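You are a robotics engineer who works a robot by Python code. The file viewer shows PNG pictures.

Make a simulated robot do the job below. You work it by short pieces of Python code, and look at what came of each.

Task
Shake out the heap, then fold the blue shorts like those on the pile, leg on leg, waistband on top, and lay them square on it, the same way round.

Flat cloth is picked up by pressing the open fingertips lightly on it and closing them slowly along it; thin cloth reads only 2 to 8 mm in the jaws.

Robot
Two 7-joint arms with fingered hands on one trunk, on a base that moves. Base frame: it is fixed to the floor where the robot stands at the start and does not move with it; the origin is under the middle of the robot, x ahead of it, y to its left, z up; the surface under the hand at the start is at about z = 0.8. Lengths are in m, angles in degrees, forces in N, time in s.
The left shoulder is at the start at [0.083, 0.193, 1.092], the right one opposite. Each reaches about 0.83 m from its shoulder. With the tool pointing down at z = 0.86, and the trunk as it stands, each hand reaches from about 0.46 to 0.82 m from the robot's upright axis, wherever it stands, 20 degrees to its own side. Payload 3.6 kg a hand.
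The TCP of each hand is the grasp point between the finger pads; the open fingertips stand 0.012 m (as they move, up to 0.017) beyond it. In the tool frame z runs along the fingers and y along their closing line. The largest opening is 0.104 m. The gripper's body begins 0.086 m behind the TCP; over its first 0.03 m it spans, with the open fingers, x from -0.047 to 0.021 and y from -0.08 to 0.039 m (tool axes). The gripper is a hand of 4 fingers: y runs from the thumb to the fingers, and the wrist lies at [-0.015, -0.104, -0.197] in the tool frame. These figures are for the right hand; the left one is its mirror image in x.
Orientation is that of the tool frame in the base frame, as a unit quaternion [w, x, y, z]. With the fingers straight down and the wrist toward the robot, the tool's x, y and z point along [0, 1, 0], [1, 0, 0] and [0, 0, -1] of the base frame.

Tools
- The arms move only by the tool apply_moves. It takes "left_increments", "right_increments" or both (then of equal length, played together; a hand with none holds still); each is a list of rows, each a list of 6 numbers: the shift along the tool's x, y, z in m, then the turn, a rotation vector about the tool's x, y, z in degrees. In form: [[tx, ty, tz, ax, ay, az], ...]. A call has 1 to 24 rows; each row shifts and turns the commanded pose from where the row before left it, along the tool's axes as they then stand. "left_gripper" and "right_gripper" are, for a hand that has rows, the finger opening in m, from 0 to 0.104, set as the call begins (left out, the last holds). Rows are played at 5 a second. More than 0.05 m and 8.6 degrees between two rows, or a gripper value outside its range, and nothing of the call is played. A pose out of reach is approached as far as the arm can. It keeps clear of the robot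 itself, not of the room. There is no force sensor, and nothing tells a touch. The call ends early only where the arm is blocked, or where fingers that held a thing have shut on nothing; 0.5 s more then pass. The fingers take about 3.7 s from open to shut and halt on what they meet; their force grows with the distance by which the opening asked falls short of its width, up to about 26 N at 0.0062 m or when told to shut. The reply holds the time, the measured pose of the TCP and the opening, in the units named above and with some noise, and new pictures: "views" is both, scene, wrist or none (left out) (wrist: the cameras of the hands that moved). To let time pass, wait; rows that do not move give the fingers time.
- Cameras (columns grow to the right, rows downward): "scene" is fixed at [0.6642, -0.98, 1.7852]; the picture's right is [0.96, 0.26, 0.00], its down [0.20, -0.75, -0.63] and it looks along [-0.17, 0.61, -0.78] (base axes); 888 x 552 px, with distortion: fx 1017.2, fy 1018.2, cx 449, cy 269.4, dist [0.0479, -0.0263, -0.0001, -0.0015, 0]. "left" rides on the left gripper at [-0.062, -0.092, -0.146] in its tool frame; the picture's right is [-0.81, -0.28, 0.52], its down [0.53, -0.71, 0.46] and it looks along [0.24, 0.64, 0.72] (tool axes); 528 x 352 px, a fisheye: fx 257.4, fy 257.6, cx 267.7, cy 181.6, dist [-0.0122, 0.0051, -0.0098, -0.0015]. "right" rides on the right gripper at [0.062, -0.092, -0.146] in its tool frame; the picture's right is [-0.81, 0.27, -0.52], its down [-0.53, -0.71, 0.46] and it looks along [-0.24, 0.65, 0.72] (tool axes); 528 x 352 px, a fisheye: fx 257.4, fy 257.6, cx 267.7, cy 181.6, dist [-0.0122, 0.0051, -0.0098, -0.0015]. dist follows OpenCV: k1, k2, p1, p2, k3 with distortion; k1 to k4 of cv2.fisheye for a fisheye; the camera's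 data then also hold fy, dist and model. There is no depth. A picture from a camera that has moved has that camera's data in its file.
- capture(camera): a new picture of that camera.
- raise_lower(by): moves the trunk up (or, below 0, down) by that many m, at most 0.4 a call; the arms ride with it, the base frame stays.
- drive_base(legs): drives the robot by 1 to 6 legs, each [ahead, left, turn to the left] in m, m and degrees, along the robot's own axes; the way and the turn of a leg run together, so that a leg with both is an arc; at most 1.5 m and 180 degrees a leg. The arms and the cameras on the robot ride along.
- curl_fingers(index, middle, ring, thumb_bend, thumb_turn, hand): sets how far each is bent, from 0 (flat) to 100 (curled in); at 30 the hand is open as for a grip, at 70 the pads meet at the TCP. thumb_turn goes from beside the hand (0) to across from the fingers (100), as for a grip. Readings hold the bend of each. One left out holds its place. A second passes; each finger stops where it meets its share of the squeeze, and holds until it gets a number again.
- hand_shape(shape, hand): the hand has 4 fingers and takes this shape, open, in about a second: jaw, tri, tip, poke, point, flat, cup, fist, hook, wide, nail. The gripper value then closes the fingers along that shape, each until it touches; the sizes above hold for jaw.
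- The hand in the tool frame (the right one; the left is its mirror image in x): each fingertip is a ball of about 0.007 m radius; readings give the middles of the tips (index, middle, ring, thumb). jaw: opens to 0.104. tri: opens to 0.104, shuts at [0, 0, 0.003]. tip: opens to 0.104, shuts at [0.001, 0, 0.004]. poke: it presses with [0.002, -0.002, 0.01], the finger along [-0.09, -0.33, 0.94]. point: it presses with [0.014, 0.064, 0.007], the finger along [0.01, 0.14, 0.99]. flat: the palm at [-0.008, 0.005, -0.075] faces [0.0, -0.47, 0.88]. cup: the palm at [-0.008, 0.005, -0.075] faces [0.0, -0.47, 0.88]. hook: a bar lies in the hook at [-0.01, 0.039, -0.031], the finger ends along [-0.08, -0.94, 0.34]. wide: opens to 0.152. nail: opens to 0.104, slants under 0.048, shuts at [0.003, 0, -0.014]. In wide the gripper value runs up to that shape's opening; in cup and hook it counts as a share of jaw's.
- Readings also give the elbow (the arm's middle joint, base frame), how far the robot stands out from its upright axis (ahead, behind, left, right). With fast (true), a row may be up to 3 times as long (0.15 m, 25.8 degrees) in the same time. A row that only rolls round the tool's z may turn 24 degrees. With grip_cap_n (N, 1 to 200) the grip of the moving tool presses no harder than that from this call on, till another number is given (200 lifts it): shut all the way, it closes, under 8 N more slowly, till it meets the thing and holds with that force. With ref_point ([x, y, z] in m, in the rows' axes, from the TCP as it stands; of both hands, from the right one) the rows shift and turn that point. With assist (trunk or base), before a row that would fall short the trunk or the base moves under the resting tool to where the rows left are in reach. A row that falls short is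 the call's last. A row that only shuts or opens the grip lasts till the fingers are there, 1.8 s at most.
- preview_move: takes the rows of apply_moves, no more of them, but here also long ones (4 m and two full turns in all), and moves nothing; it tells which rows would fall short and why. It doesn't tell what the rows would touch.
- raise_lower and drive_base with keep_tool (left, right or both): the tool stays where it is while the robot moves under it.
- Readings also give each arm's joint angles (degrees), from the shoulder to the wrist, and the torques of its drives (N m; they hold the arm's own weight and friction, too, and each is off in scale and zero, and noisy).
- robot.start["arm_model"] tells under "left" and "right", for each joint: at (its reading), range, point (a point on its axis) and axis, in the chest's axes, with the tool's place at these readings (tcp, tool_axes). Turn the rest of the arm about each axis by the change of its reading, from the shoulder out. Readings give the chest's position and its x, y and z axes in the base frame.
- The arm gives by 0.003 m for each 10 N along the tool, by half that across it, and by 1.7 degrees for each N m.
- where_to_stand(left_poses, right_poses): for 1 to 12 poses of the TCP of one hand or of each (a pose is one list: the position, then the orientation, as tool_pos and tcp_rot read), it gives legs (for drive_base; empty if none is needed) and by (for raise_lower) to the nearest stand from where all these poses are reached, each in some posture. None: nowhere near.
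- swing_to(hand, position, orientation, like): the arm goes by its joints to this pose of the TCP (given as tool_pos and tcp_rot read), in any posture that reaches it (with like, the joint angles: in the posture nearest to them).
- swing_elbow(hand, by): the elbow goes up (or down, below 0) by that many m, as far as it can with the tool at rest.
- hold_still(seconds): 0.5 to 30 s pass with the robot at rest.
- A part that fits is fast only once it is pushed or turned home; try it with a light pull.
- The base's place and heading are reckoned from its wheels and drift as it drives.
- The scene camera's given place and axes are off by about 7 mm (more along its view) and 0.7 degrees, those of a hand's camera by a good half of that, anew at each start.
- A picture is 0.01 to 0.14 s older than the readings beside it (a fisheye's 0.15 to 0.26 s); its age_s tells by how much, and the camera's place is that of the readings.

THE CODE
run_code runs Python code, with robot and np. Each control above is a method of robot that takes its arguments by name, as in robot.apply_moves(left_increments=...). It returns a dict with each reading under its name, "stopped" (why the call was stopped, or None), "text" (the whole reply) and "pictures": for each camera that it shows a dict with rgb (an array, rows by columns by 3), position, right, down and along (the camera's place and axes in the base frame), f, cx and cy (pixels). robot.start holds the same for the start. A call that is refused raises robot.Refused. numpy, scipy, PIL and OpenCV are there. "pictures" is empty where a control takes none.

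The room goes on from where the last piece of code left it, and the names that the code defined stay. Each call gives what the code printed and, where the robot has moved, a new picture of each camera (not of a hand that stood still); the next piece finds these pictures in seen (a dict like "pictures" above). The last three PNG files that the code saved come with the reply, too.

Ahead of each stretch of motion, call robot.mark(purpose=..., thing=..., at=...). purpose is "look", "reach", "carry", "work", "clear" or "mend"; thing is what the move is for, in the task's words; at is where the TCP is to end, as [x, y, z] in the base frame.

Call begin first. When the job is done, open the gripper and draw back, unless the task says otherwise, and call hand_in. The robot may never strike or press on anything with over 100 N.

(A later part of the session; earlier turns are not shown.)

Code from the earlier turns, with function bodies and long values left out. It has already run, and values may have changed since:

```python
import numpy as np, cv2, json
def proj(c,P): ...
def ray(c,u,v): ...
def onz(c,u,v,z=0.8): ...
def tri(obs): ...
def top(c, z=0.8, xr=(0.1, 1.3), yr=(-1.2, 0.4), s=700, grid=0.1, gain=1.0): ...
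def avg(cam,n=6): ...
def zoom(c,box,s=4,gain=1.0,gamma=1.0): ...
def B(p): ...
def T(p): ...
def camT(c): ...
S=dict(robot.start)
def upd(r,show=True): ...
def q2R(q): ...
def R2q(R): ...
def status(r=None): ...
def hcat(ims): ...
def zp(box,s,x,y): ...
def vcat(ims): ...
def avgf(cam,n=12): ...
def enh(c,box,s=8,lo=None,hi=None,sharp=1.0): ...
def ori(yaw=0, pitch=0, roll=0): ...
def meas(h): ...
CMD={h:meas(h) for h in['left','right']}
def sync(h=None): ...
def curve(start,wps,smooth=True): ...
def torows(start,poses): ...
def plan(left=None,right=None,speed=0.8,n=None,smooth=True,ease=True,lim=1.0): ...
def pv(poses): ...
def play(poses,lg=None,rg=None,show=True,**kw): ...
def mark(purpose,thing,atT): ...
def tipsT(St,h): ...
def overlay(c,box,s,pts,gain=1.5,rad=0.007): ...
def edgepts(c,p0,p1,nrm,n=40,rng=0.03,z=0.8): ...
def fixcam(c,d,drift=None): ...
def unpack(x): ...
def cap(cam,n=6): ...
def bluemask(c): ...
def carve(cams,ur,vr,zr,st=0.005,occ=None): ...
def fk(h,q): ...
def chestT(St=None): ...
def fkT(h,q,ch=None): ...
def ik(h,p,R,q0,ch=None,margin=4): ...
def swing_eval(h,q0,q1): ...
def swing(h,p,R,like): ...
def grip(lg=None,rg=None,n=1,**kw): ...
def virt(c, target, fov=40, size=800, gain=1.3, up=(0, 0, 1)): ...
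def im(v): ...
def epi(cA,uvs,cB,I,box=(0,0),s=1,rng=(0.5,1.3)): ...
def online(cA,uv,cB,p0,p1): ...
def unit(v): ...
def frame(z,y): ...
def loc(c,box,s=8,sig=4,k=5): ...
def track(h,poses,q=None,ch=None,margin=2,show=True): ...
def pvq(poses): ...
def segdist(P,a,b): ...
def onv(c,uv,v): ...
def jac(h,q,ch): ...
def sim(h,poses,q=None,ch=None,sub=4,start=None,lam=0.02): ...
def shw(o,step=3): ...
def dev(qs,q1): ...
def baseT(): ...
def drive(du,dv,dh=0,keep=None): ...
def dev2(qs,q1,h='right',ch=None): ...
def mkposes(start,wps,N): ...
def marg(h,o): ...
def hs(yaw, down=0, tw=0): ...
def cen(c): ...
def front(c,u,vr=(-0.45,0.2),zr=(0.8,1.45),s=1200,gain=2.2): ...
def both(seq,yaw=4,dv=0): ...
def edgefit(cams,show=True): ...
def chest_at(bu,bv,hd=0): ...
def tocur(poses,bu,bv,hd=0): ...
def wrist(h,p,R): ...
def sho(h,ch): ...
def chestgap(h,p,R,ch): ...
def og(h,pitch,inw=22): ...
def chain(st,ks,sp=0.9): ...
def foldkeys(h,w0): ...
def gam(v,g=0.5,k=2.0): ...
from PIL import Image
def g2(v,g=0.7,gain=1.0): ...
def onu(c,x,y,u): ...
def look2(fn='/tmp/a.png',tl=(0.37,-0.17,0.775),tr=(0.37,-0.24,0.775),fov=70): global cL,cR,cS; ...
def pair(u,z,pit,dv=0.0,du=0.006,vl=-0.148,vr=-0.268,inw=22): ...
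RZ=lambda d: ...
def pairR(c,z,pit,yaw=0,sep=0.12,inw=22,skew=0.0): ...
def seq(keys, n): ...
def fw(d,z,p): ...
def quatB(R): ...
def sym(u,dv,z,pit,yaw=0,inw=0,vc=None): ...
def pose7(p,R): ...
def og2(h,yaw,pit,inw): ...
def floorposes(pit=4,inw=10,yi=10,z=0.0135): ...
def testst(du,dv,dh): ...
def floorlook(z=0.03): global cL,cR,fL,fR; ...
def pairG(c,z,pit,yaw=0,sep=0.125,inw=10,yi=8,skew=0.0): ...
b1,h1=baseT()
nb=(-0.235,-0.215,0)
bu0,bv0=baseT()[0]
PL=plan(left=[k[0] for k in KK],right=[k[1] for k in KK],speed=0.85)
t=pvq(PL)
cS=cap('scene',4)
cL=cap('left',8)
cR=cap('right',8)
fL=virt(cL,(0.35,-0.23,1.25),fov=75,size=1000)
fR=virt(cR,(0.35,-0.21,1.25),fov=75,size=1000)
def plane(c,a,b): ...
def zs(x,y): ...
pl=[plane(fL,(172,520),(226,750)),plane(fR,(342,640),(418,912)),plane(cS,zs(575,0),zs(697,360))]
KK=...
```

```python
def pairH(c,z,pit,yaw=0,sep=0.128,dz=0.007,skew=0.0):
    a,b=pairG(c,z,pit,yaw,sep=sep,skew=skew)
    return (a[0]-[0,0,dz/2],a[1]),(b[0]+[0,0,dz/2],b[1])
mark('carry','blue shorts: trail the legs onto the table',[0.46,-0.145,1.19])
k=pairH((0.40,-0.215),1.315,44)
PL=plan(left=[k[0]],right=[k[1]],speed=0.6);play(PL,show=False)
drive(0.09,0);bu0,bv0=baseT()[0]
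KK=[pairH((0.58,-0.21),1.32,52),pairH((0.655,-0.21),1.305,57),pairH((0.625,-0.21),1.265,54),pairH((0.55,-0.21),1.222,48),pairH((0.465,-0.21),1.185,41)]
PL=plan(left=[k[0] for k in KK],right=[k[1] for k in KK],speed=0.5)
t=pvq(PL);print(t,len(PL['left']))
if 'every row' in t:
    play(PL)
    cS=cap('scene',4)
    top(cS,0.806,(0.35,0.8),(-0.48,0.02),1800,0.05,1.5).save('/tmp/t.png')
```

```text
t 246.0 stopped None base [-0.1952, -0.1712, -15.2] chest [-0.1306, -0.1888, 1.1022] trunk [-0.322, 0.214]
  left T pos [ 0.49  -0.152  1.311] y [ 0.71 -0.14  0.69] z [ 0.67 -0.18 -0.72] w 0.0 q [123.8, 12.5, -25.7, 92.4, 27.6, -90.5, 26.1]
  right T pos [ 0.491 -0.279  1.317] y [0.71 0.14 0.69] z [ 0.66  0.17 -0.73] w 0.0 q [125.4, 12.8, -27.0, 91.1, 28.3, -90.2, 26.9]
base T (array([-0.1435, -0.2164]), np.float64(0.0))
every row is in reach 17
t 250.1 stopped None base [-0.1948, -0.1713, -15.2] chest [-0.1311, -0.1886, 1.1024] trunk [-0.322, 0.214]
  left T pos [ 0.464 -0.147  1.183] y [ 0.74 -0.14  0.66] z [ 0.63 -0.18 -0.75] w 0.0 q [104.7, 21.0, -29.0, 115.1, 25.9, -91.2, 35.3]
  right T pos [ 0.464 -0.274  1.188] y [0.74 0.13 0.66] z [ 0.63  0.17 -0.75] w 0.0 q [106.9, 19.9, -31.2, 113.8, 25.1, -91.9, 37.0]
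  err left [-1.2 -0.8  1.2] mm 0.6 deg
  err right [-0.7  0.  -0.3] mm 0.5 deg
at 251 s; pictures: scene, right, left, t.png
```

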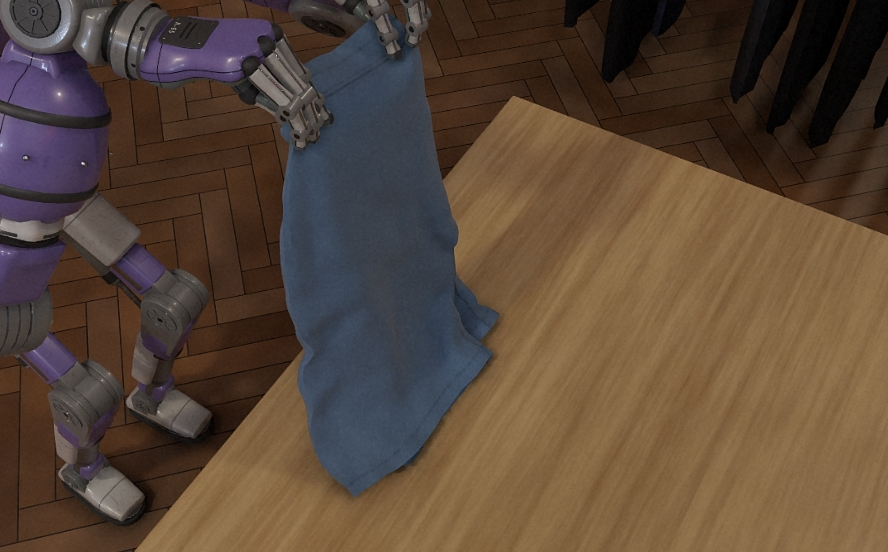

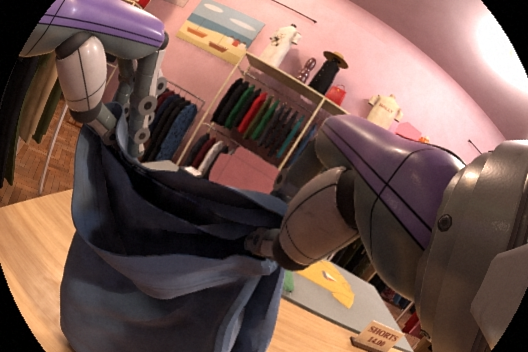

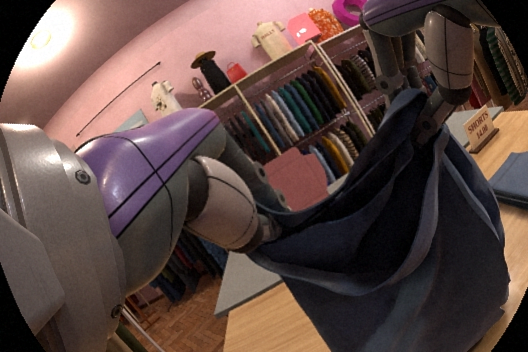

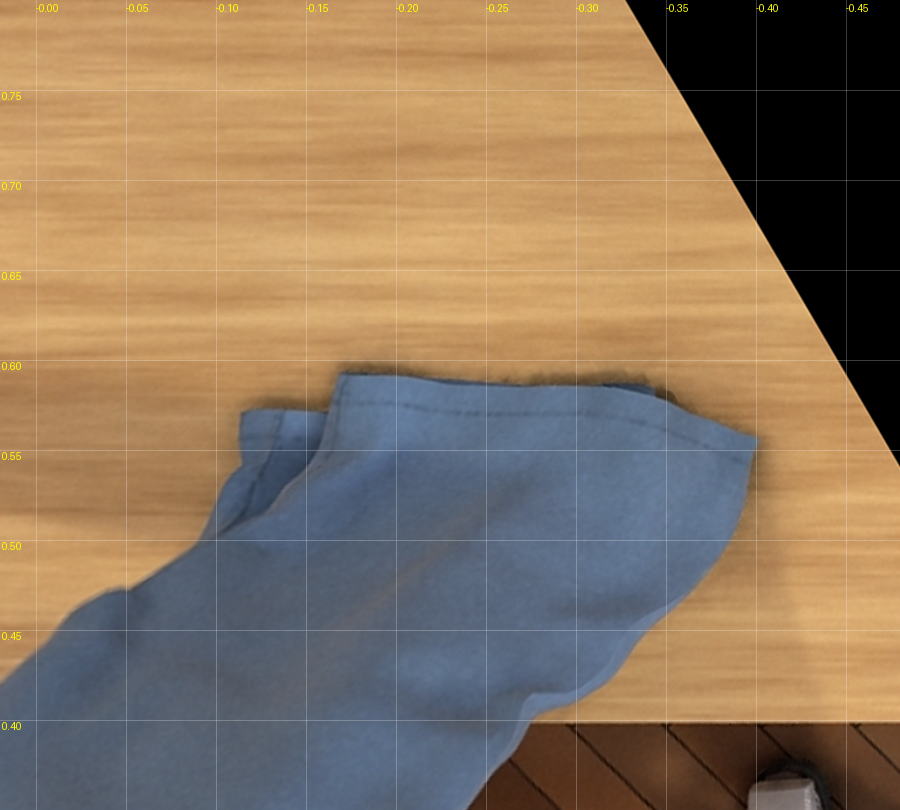

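```python
def pH(u,z,p,v=-0.21): return pairH((u,v),z,p,dz=0.004)
KA=[pH(0.54,1.27,48),pH(0.64,1.325,54)]
KC=[pH(0.845,1.315,62),pH(0.825,1.27,58),pH(0.755,1.225,52),pH(0.67,1.14,45),pH(0.585,1.03,40),pH(0.515,0.92,42)]
KE=[pH(0.365,0.865,60),pH(0.36,0.822,75)]
P2={h:chain(CMD[h],[k[i] for k in KA]+tocur([k[i] for k in KC],bu0+0.14,bv0)+tocur([k[i] for k in KE],bu0+0.015,bv0),0.95) for i,h in enumerate(('left','right'))}
t=pvq(P2);print(len(P2['left']),t)
for h in P2:
    o=sim(h,P2[h],lam=0.01,sub=3);print('  ',h,marg(h,o),min(x[0][3] for x in o).round(),min(x[0][5] for x in o).round(),round(max(x[1] for x in o),1))
if 'every row' in t:
    mark('mend','blue shorts: lay them out flat to regrip the waistband',[0.39,-0.146,0.92])
    play(plan(left=[k[0] for k in KA],right=[k[1] for k in KA],speed=0.7),show=False)
    drive(0.14,0)
    PL=plan(left=[k[0] for k in KC],right=[k[1] for k in KC],speed=0.6)
    t=pvq(PL);print(t,len(PL['left']))
    if 'every row' in t:
        r=play(PL)
        if not r['stopped']: drive(-0.125,0)
    bu0,bv0=baseT()[0]
    cS=cap('scene',4);cL=cap('left',4); cR=cap('right',4)
    top(cS,0.806,(0.35,0.92),(-0.48,0.02),1600,0.05,1.5).save('/tmp/t.png')
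```

```text
26 every row is in reach
   left (np.float64(4.0), 4) 25.0 -87.0 0.2
   right (np.float64(4.0), 4) 20.0 -87.0 0.5
t 254.8 stopped None base [-0.0618, -0.2052, -15.1] chest [0.0019, -0.2246, 1.1024] trunk [-0.322, 0.214]
  left T pos [ 0.776 -0.145  1.324] y [ 0.58 -0.14  0.8 ] z [ 0.79 -0.17 -0.59] w 0.0 q [128.6, 7.2, -29.3, 55.6, 25.3, -52.6, 14.3]
  right T pos [ 0.777 -0.271  1.328] y [0.58 0.14 0.8 ] z [ 0.79  0.18 -0.59] w 0.0 q [129.9, 5.9, -30.9, 53.9, 24.8, -52.0, 15.7]
base T (array([-0.0058, -0.2142]), np.float64(0.09999999999999964))
every row is in reach 21
t 259.8 stopped None base [-0.0615, -0.2053, -15.1] chest [0.0024, -0.2248, 1.1021] trunk [-0.322, 0.214]
  left T pos [ 0.515 -0.147  0.918] y [ 0.73 -0.14  0.67] z [ 0.64 -0.18 -0.75] w 0.0 q [52.8, 32.6, -36.6, 139.6, -7.9, -67.7, 45.8]
  right T pos [ 0.515 -0.273  0.922] y [0.73 0.13 0.67] z [ 0.64  0.17 -0.75] w 0.0 q [59.8, 35.2, -44.5, 139.4, -9.9, -71.5, 53.2]
  err left [ 0.1 -0.9  0.4] mm 0.3 deg
  err right [0.3 0.5 0.3] mm 0.4 deg
t 261.5 stopped None base [-0.1794, -0.1736, -15.0] chest [-0.1157, -0.1925, 1.1021] trunk [-0.322, 0.214]
  left T pos [ 0.393 -0.148  0.918] y [ 0.73 -0.14  0.67] z [ 0.64 -0.18 -0.75] w 0.0 q [52.9, 32.5, -36.6, 139.5, -7.8, -67.7, 45.8]
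  right T pos [ 0.392 -0.275  0.922] y [0.74 0.13 0.66] z [ 0.64  0.17 -0.75] w 0.0 q [60.0, 35.1, -44.7, 139.4, -9.9, -71.9, 52.8]
base T (array([-0.1276, -0.2146]), np.float64(0.1999999999999993))
at 262 s; pictures: scene, right, left, t.png
```

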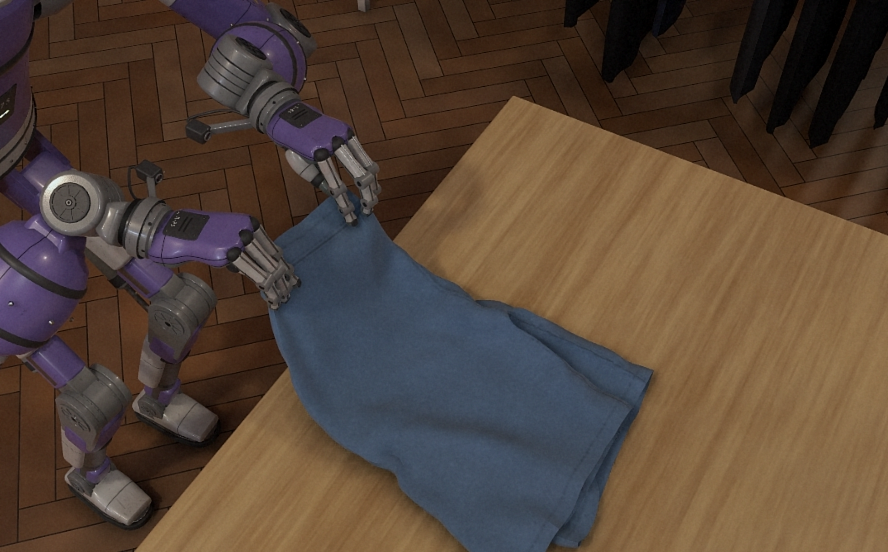

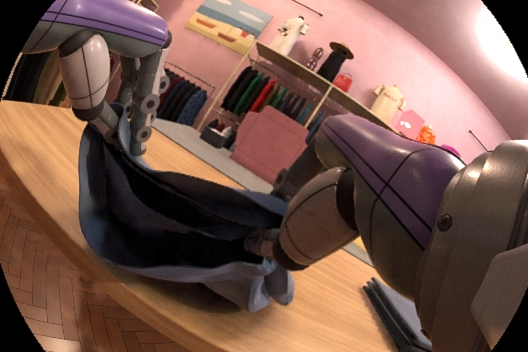

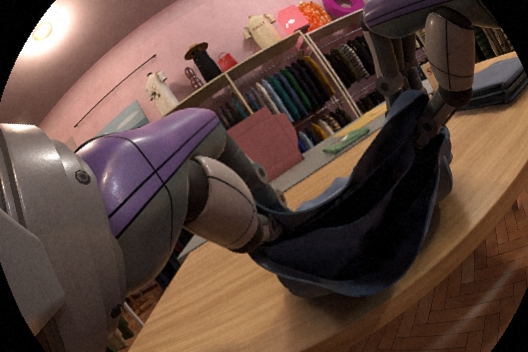

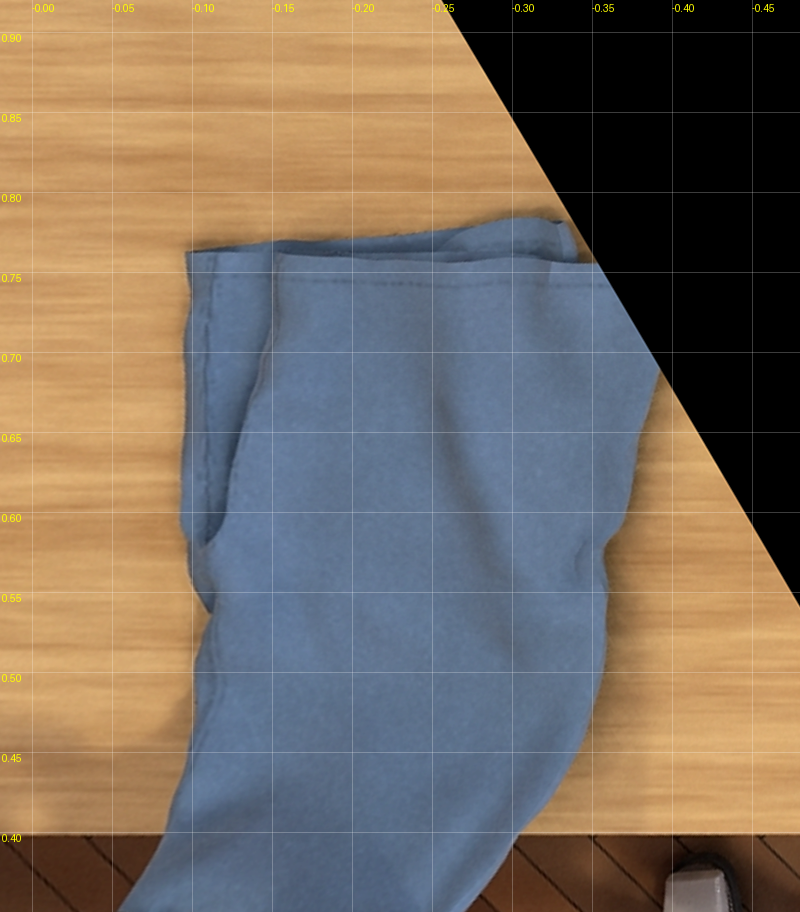

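```python
KE=[pH(0.36,0.868,60),pH(0.355,0.822,76)]
PL=plan(left=[k[0] for k in KE],right=[k[1] for k in KE],speed=0.6)
t=pvq(PL);print(t,len(PL['left']))
def edgelook(z=0.80,u=0.35,fov=62):
    global cS,cL,cR,fL,fR
    cS=cap('scene',4);cL=cap('left',8); cR=cap('right',8)
    fL=virt(cL,(u,-0.24,z),fov=fov,size=1000);fR=virt(cR,(u,-0.19,z),fov=fov,size=1000)
    Image.fromarray(np.hstack([g2(fL,0.55,1.6),g2(fR,0.55,1.4)])).save('/tmp/a.png')
if 'every row' in t:
    mark('mend','blue shorts: waistband down to the table edge',[0.355,-0.146,0.82])
    play(PL);print(tipsT(S,'left'));print(tipsT(S,'right'))
    edgelook()
    zoom(cS,(220,200,440,440),4,1.8).save('/tmp/z.png')
```

```text
every row is in reach 8
t 263.8 stopped None base [-0.1799, -0.1735, -15.0] chest [-0.1159, -0.1924, 1.1021] trunk [-0.322, 0.214]
  left T pos [ 0.354 -0.146  0.82 ] y [ 0.24 -0.14  0.96] z [ 0.95 -0.17 -0.26] w 0.0 q [22.6, 27.4, -36.6, 114.3, -116.1, -36.0, 120.1]
  right T pos [ 0.354 -0.274  0.824] y [0.24 0.14 0.96] z [ 0.95  0.18 -0.26] w 0.0 q [32.7, 34.2, -50.7, 114.6, -103.4, -46.9, 111.1]
  err left [-1.3 -0.4 -0.4] mm 0.2 deg
  err right [-0.9  0.3  0.2] mm 0.3 deg
[[ 0.3575 -0.1547  0.822 ]
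 [ 0.3626 -0.1379  0.8343]
 [ 0.3586 -0.1206  0.8274]
 [ 0.3564 -0.1418  0.8213]]
[[ 0.3571 -0.2652  0.8265]
 [ 0.3601 -0.2852  0.8224]
 [ 0.3576 -0.3004  0.8254]
 [ 0.3541 -0.2728  0.8134]]
at 264 s; pictures: scene, right, left, a.png, z.png
```

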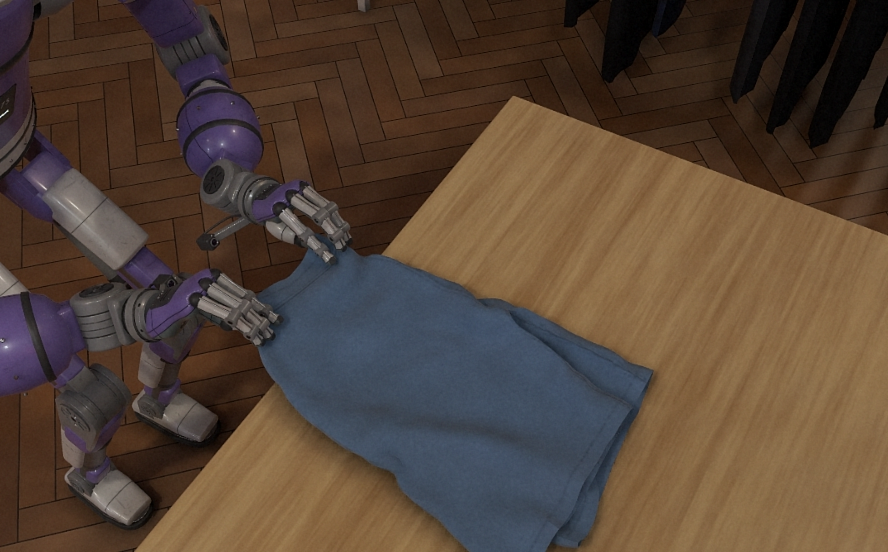

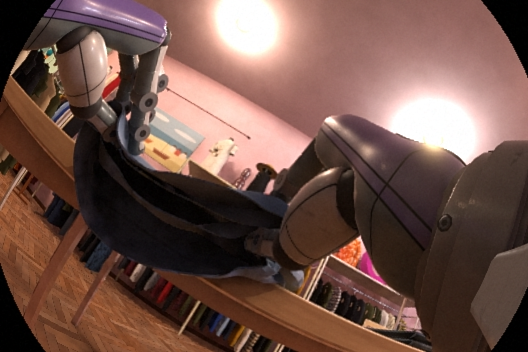

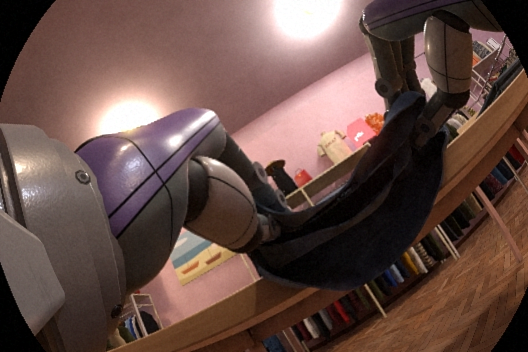

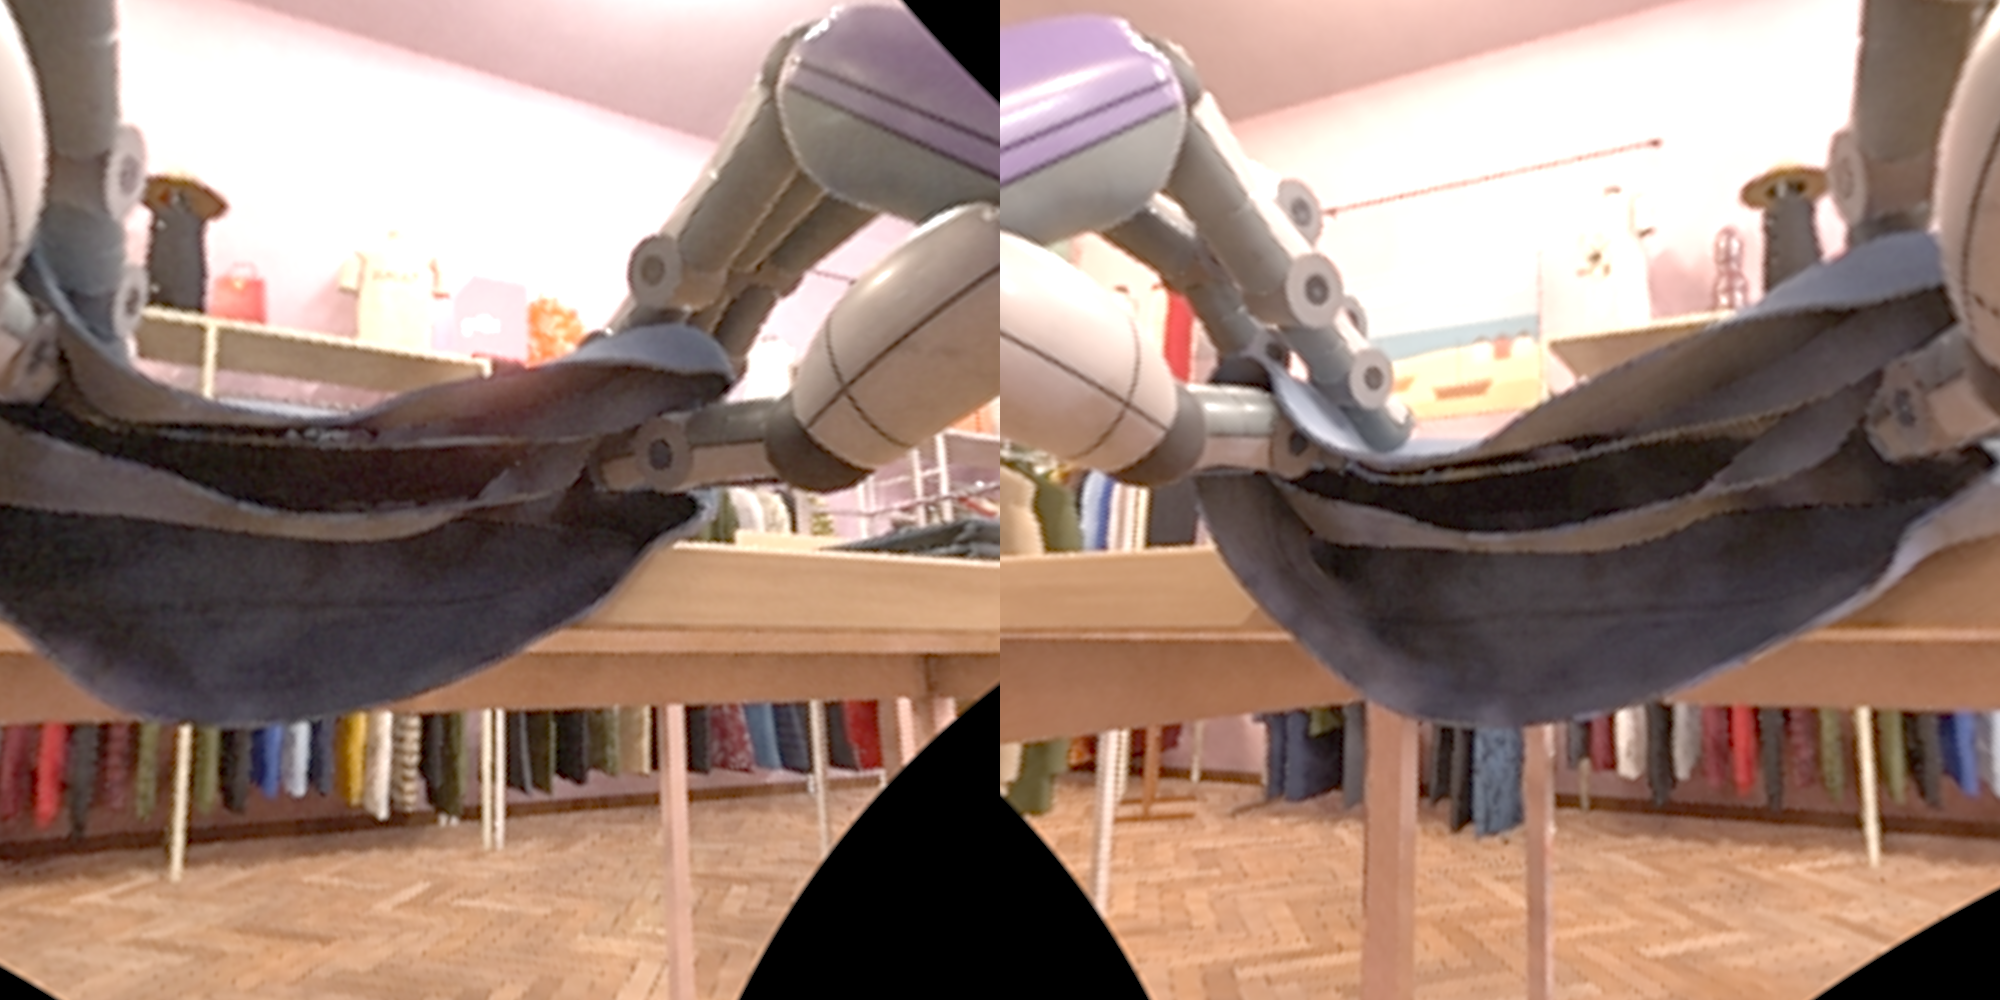

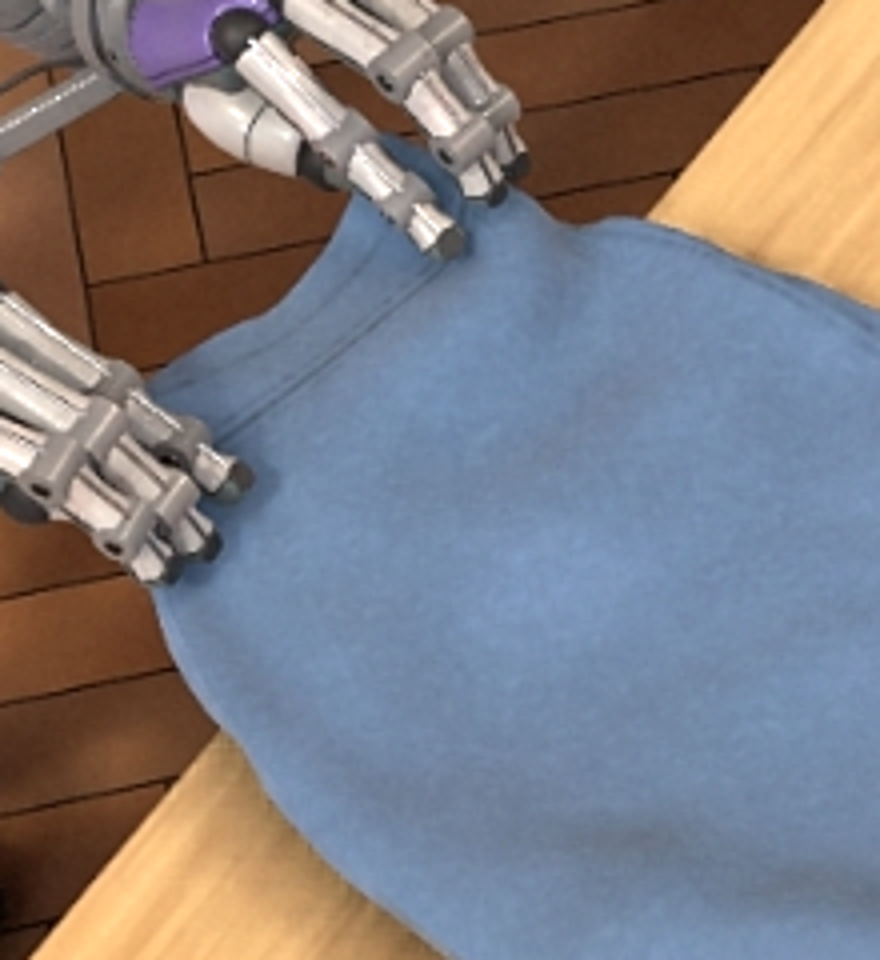

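```python
print('lower right corner',tri([(fL,700,503),(fR,997,460)]))
print('4th lowest',tri([(fL,230,724),(fR,490,728)]))
print('3rd mid',tri([(fL,240,508),(fR,440,535)]))
print('3rd kink',tri([(fL,480,500),(fR,725,482)]))
print('top layer edge',tri([(fL,640,362),(fR,830,308)]))
def z4(x,y): return (220+x/4,200+y/4)
for nm,pt in(('upper corner',(733,378)),('lower corner',(700,503)),('upper top',(670,325))):
    print(nm,[onu(fL,*pt,u).round(3).tolist() for u in(0.31,0.325,0.34,0.355,0.37)])
for nm,pt in(('left end',(1200,485)),('left top',(1250,358)),('4th a',(1280,620)),('4th b',(1370,695)),('4th c',(1750,660)),('4th d',(1890,570))):
    print(nm,[onu(fR,pt[0]-1000,pt[1],u).round(3).tolist() for u in(0.33,0.35,0.37)])
a=virt(cL,(0.345,-0.28,0.815),fov=30,size=900);b2=virt(cR,(0.35,-0.275,0.815),fov=36,size=900)
Image.fromarray(np.hstack([g2(a,0.5,1.8),g2(b2,0.5,1.6)])).save('/tmp/b.png')
hcat([top(cS,z,(0.28,0.48),(-0.38,-0.08),3000,0.02,1.6) for z in (0.83,)]).save('/tmp/t.png')
```

```text
lower right corner (array([ 0.3348, -0.2829,  0.7992]), [array([-0.1,  3.4]), array([-0.6, -4.7])])
4th lowest (array([ 0.3551, -0.1858,  0.7519]), [array([0.1, 5.8]), array([-0.1, -5.1])])
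3rd mid (array([ 0.3343, -0.1828,  0.7909]), [array([-0.1,  1.9]), array([-0.2, -1.6])])
3rd kink (array([ 0.3558, -0.2376,  0.8013]), [array([ 0.1, -2.1]), array([0.2, 2.3])])
top layer edge (array([ 0.3213, -0.2586,  0.8243]), [array([-0.6,  5.3]), array([-0.9, -6.6])])
upper corner [[0.31, -0.273, 0.82], [0.325, -0.286, 0.827], [0.34, -0.299, 0.834], [0.355, -0.312, 0.84], [0.37, -0.324, 0.847]]
lower corner [[0.31, -0.264, 0.794], [0.325, -0.275, 0.798], [0.34, -0.287, 0.801], [0.355, -0.299, 0.805], [0.37, -0.31, 0.808]]
upper top [[0.31, -0.258, 0.829], [0.325, -0.269, 0.837], [0.34, -0.281, 0.845], [0.355, -0.292, 0.852], [0.37, -0.303, 0.86]]
left end [[0.33, -0.125, 0.804], [0.35, -0.108, 0.809], [0.37, -0.091, 0.814]]
left top [[0.33, -0.137, 0.833], [0.35, -0.121, 0.841], [0.37, -0.106, 0.85]]
4th a [[0.33, -0.148, 0.774], [0.35, -0.134, 0.774], [0.37, -0.12, 0.775]]
4th b [[0.33, -0.17, 0.759], [0.35, -0.159, 0.758], [0.37, -0.148, 0.756]]
4th c [[0.33, -0.243, 0.766], [0.35, -0.241, 0.766], [0.37, -0.24, 0.765]]
4th d [[0.33, -0.265, 0.78], [0.35, -0.267, 0.782], [0.37, -0.268, 0.784]]
at 264 s; pictures: b.png, t.png
```

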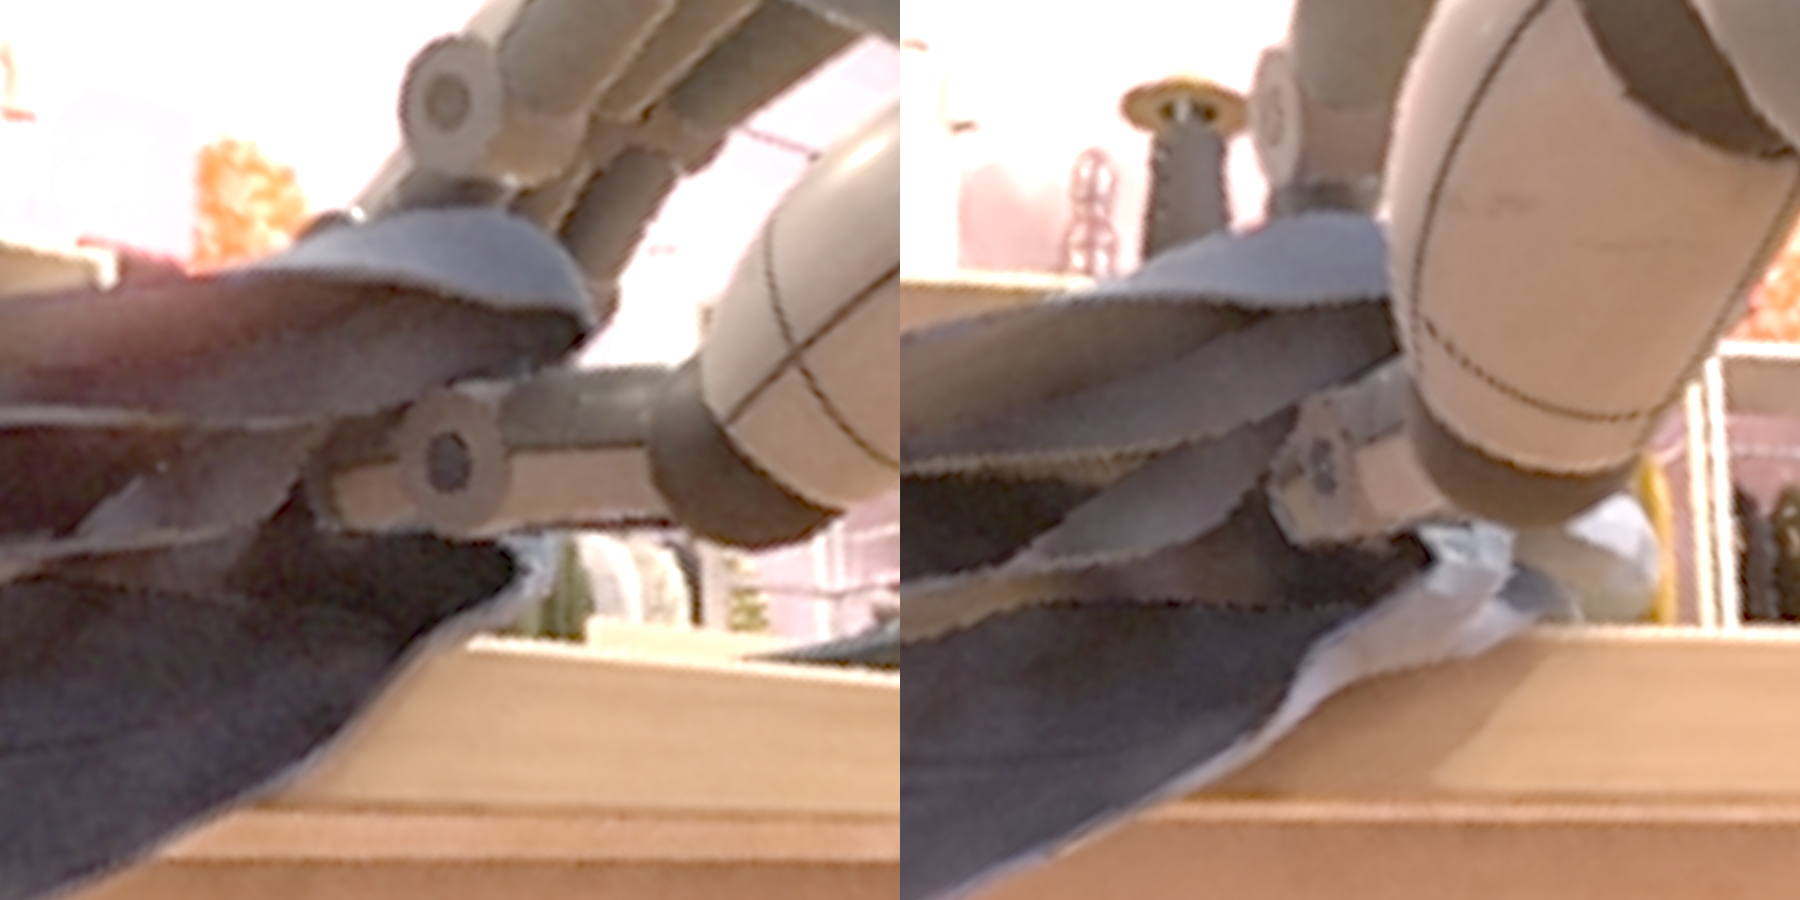

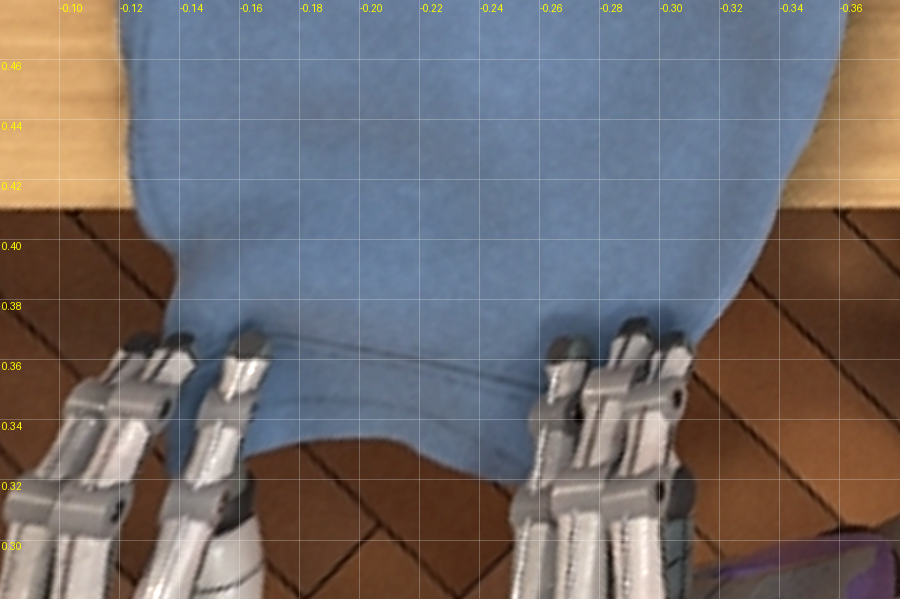

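```python
def rp(u,v,z,pit,yaw=0,inw=8): return (np.array([u,v,z]),og2('right',yaw,pit,inw))
R0=CMD['right'][1]
A=seq([(0,CMD['right']),(2,CMD['right']),(5,(np.array([0.335,-0.278,0.82]),R0)),(8,(np.array([0.295,-0.30,0.82]),R0))],8)
Bw=[rp(0.305,-0.345,0.865,64,3),rp(0.40,-0.375,0.915,44,3),rp(0.53,-0.38,0.885,22,3),rp(0.595,-0.374,0.84,10,3)]
Bp=mkposes(A[-1],Bw,15)
Cp=[rp(0.60,-0.374,0.818,10,3),rp(0.64,-0.364,0.818,12,3)]
P2={'right':A+Bp+Cp}
print(np.linalg.norm(np.array(torows(CMD['right'],A+Bp))[:,:3],axis=1).max(),np.linalg.norm(np.array(torows(CMD['right'],A+Bp))[:,3:],axis=1).max())
print(pvq(P2));o=sim('right',P2['right'],lam=0.01,sub=3);print(marg('right',o));shw(o,2)
top(cS,0.805,(0.35,0.85),(-0.45,-0.05),2000,0.05,1.6).save('/tmp/t.png')
```

```text
0.032792893794868855 5.026516404472706
every row is in reach
(np.float64(0.0), 4)
0 [  33.   34.  -51.  114. -103.  -47.  111.] 0.0 0.0 [-0.03 -0.56  0.82]
2 [  32.   35.  -51.  115. -104.  -48.  111.] 0.0 0.0 [-0.03 -0.57  0.82]
4 [  30.   36.  -52.  116. -105.  -49.  112.] 0.0 0.0 [-0.04 -0.57  0.82]
6 [  26.   40.  -52.  119. -107.  -52.  113.] 0.0 0.0 [-0.06 -0.59  0.84]
8 [  23.   44.  -50.  125. -104.  -53.  112.] 0.0 0.0 [-0.07 -0.61  0.85]
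10 [ 20.  50. -42. 137. -83. -50. 104.] 0.0 0.0 [-0.07 -0.64  0.88]
12 [ 30.  57. -37. 144. -48. -52.  88.] 3.3 0.0 [-0.03 -0.66  0.9 ]
14 [ 51.  59. -37. 141. -13. -56.  75.] 0.0 0.0 [ 0.03 -0.67  0.93]
16 [ 67.  55. -42. 129.   9. -57.  64.] 0.0 0.0 [ 0.08 -0.65  0.94]
18 [ 79.  48. -46. 112.  24. -58.  53.] 0.0 0.0 [ 0.13 -0.63  0.95]
20 [ 88.  39. -50.  92.  36. -58.  43.] 0.0 0.0 [ 0.17 -0.59  0.96]
22 [ 93.  31. -52.  75.  42. -57.  34.] 0.0 0.0 [ 0.21 -0.55  0.97]
24 [ 96.  23. -53.  57.  43. -48.  27.] 0.0 0.0 [ 0.23 -0.51  0.97]
at 264 s; pictures: scene, t.png
```

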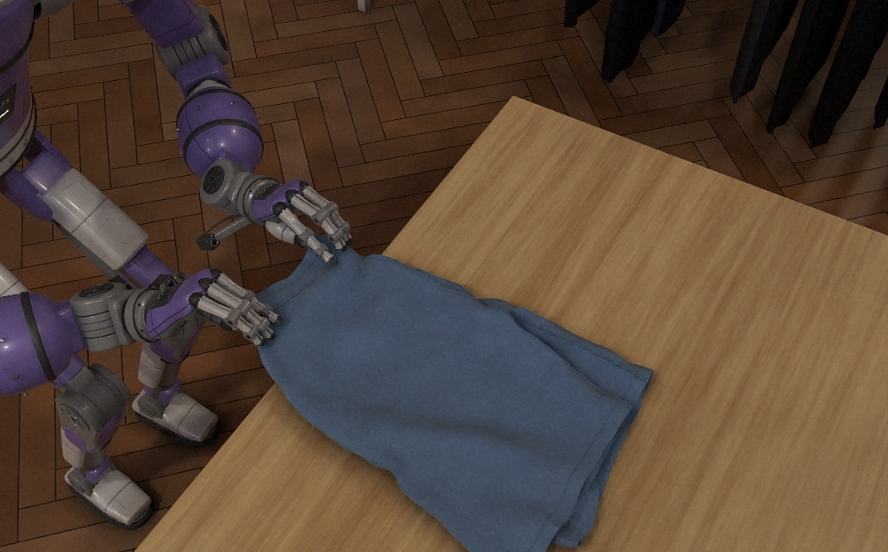

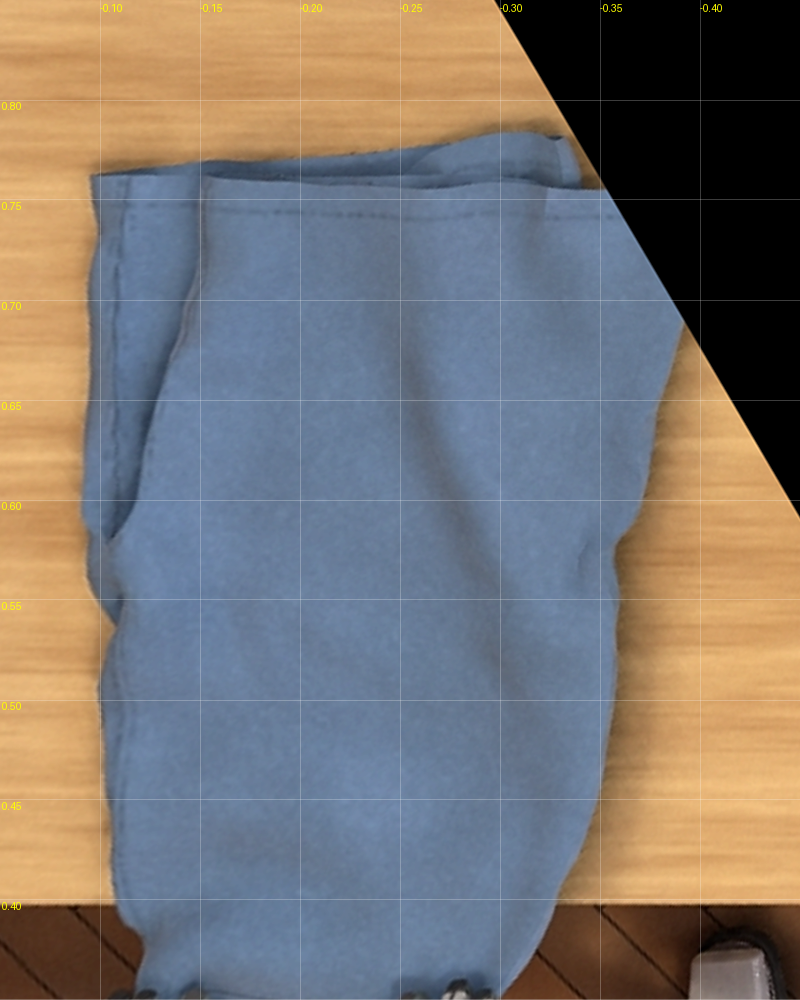

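```python
Bw=[rp(0.315,-0.345,0.868,64,3),rp(0.42,-0.378,0.915,46,3),rp(0.56,-0.382,0.89,30,3),rp(0.648,-0.372,0.835,22,3)]
Bp=mkposes(A[-1],Bw,14)
Cp=[rp(0.655,-0.371,0.816,22,3),rp(0.695,-0.358,0.816,25,3)]
t=pvq({'right':A+Bp+Cp});print(t)
o=sim('right',A+Bp+Cp,lam=0.01,sub=3);print(marg('right',o),o[-1][0].round(),max(x[1] for x in o))
if 'every row' in t:
    mark('mend','blue shorts: bring the upper half in line with the lower',[0.648,-0.372,0.835])
    r=play({'right':A},rg=0.045,show=False)
    if not r['stopped']: play({'right':Bp},rg=0.0)
    print(tipsT(S,'right'))
    cS=cap('scene',4);cL=cap('left',8); cR=cap('right',6)
    fL=virt(cL,(0.36,-0.25,0.785),fov=55,size=1000)
    Image.fromarray(g2(fL,0.55,1.6)).save('/tmp/a.png')
    hcat([top(c,0.805,(0.5,0.82),(-0.46,-0.2),2600,0.02,1.5) for c in (cS,cR)]).save('/tmp/t.png')
```

```text
every row is in reach
(np.float64(2.0), 4) [ 99.  17. -59.  40.  41. -25.  26.] 0.07555804624959052
t 270.3 stopped None base [-0.1799, -0.1735, -15.0] chest [-0.1161, -0.1925, 1.103] trunk [-0.322, 0.214]
  left T pos [ 0.355 -0.146  0.82 ] y [ 0.24 -0.13  0.96] z [ 0.95 -0.17 -0.26] w 0.0 q [22.8, 27.3, -36.7, 114.0, -116.0, -36.2, 120.1]
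  right T pos [ 0.648 -0.371  0.836] y [0.92 0.05 0.38] z [ 0.37  0.16 -0.92] w 0.0 q [93.5, 27.7, -55.4, 64.7, 34.4, -39.0, 36.3]
  err right [-0.4  0.6  0.6] mm 0.2 deg
[[ 0.6528 -0.365   0.8345]
 [ 0.6524 -0.3813  0.8327]
 [ 0.6544 -0.3991  0.8341]
 [ 0.6436 -0.3721  0.8316]]
at 270 s; pictures: scene, right, a.png, t.png
```

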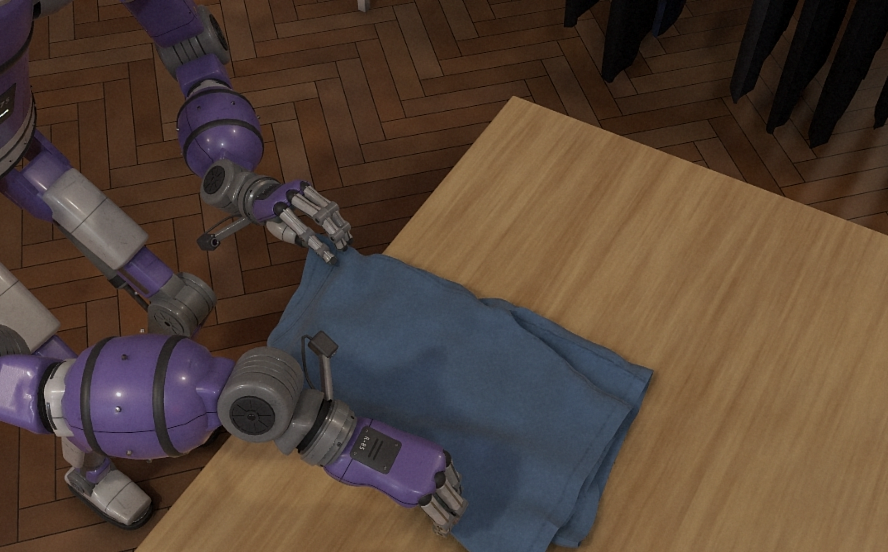

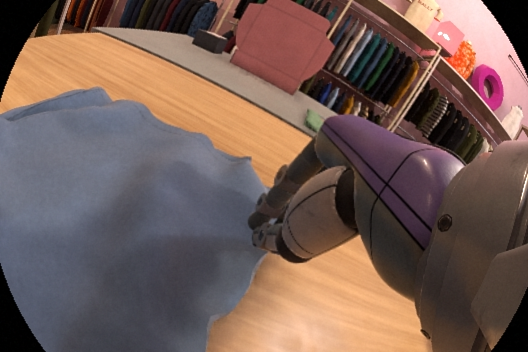

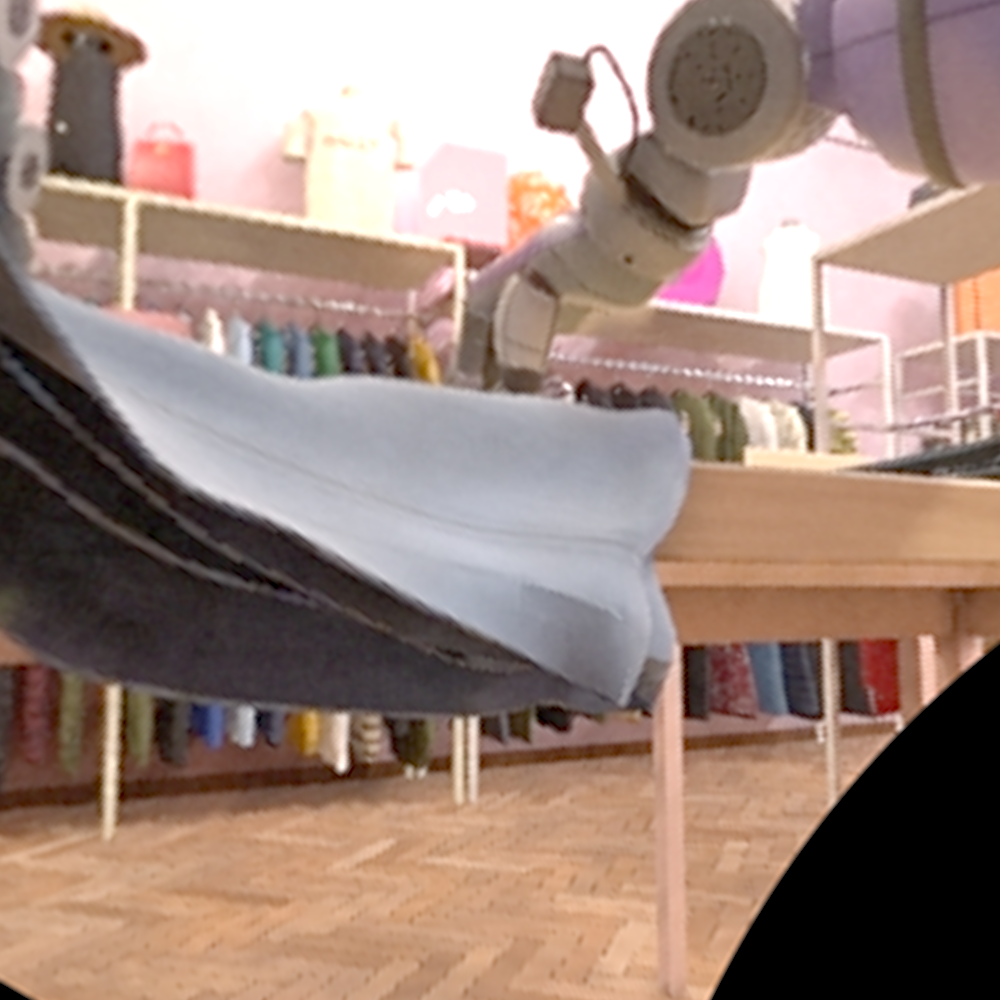

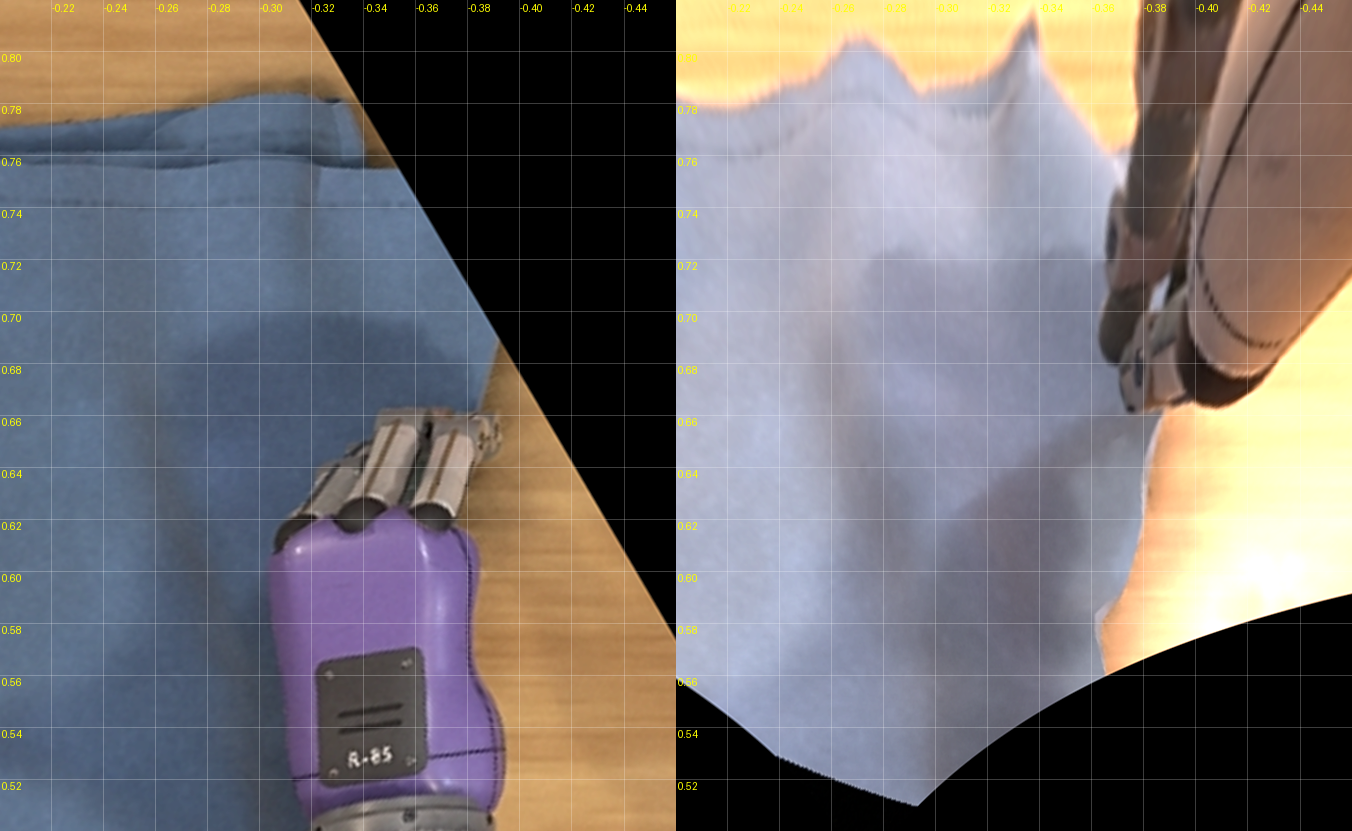

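```python
Cp=seq([(0,CMD['right']),(2,rp(0.652,-0.369,0.821,22,3)),(3,rp(0.653,-0.369,0.8148,22,3)),(4,rp(0.655,-0.3685,0.8145,22,3)),(9,rp(0.686,-0.357,0.8145,23,3))],9)
t=pvq({'right':Cp});print(t)
if 'every row' in t:
    mark('mend','blue shorts: stroke the upper half in line with the lower',[0.686,-0.357,0.8145])
    play({'right':Cp});print(tipsT(S,'right'))
    cS=cap('scene',4);cL=cap('left',8); cR=cap('right',6)
    fL=virt(cL,(0.36,-0.25,0.785),fov=55,size=1000)
    Image.fromarray(g2(fL,0.55,1.6)).save('/tmp/a.png')
    hcat([top(c,0.805,(0.35,0.85),(-0.46,-0.06),2000,0.05,1.5) for c in (cS,cR)]).save('/tmp/t.png')
```

```text
every row is in reach
t 272.3 stopped None base [-0.1799, -0.1735, -15.0] chest [-0.1158, -0.1923, 1.103] trunk [-0.322, 0.214]
  left T pos [ 0.355 -0.146  0.82 ] y [ 0.24 -0.13  0.96] z [ 0.95 -0.17 -0.26] w 0.0 q [22.8, 27.3, -36.7, 114.0, -116.0, -36.2, 120.1]
  right T pos [ 0.685 -0.357  0.814] y [0.92 0.05 0.39] z [ 0.38  0.16 -0.91] w 0.0 q [97.8, 17.6, -56.7, 43.7, 39.4, -29.5, 27.3]
  err right [-0.5  0.4 -0. ] mm 0.3 deg
[[ 0.6884 -0.3493  0.8127]
 [ 0.6892 -0.3678  0.8107]
 [ 0.689  -0.3845  0.8114]
 [ 0.6859 -0.3594  0.8131]]
at 274 s; pictures: scene, right, a.png, t.png
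```

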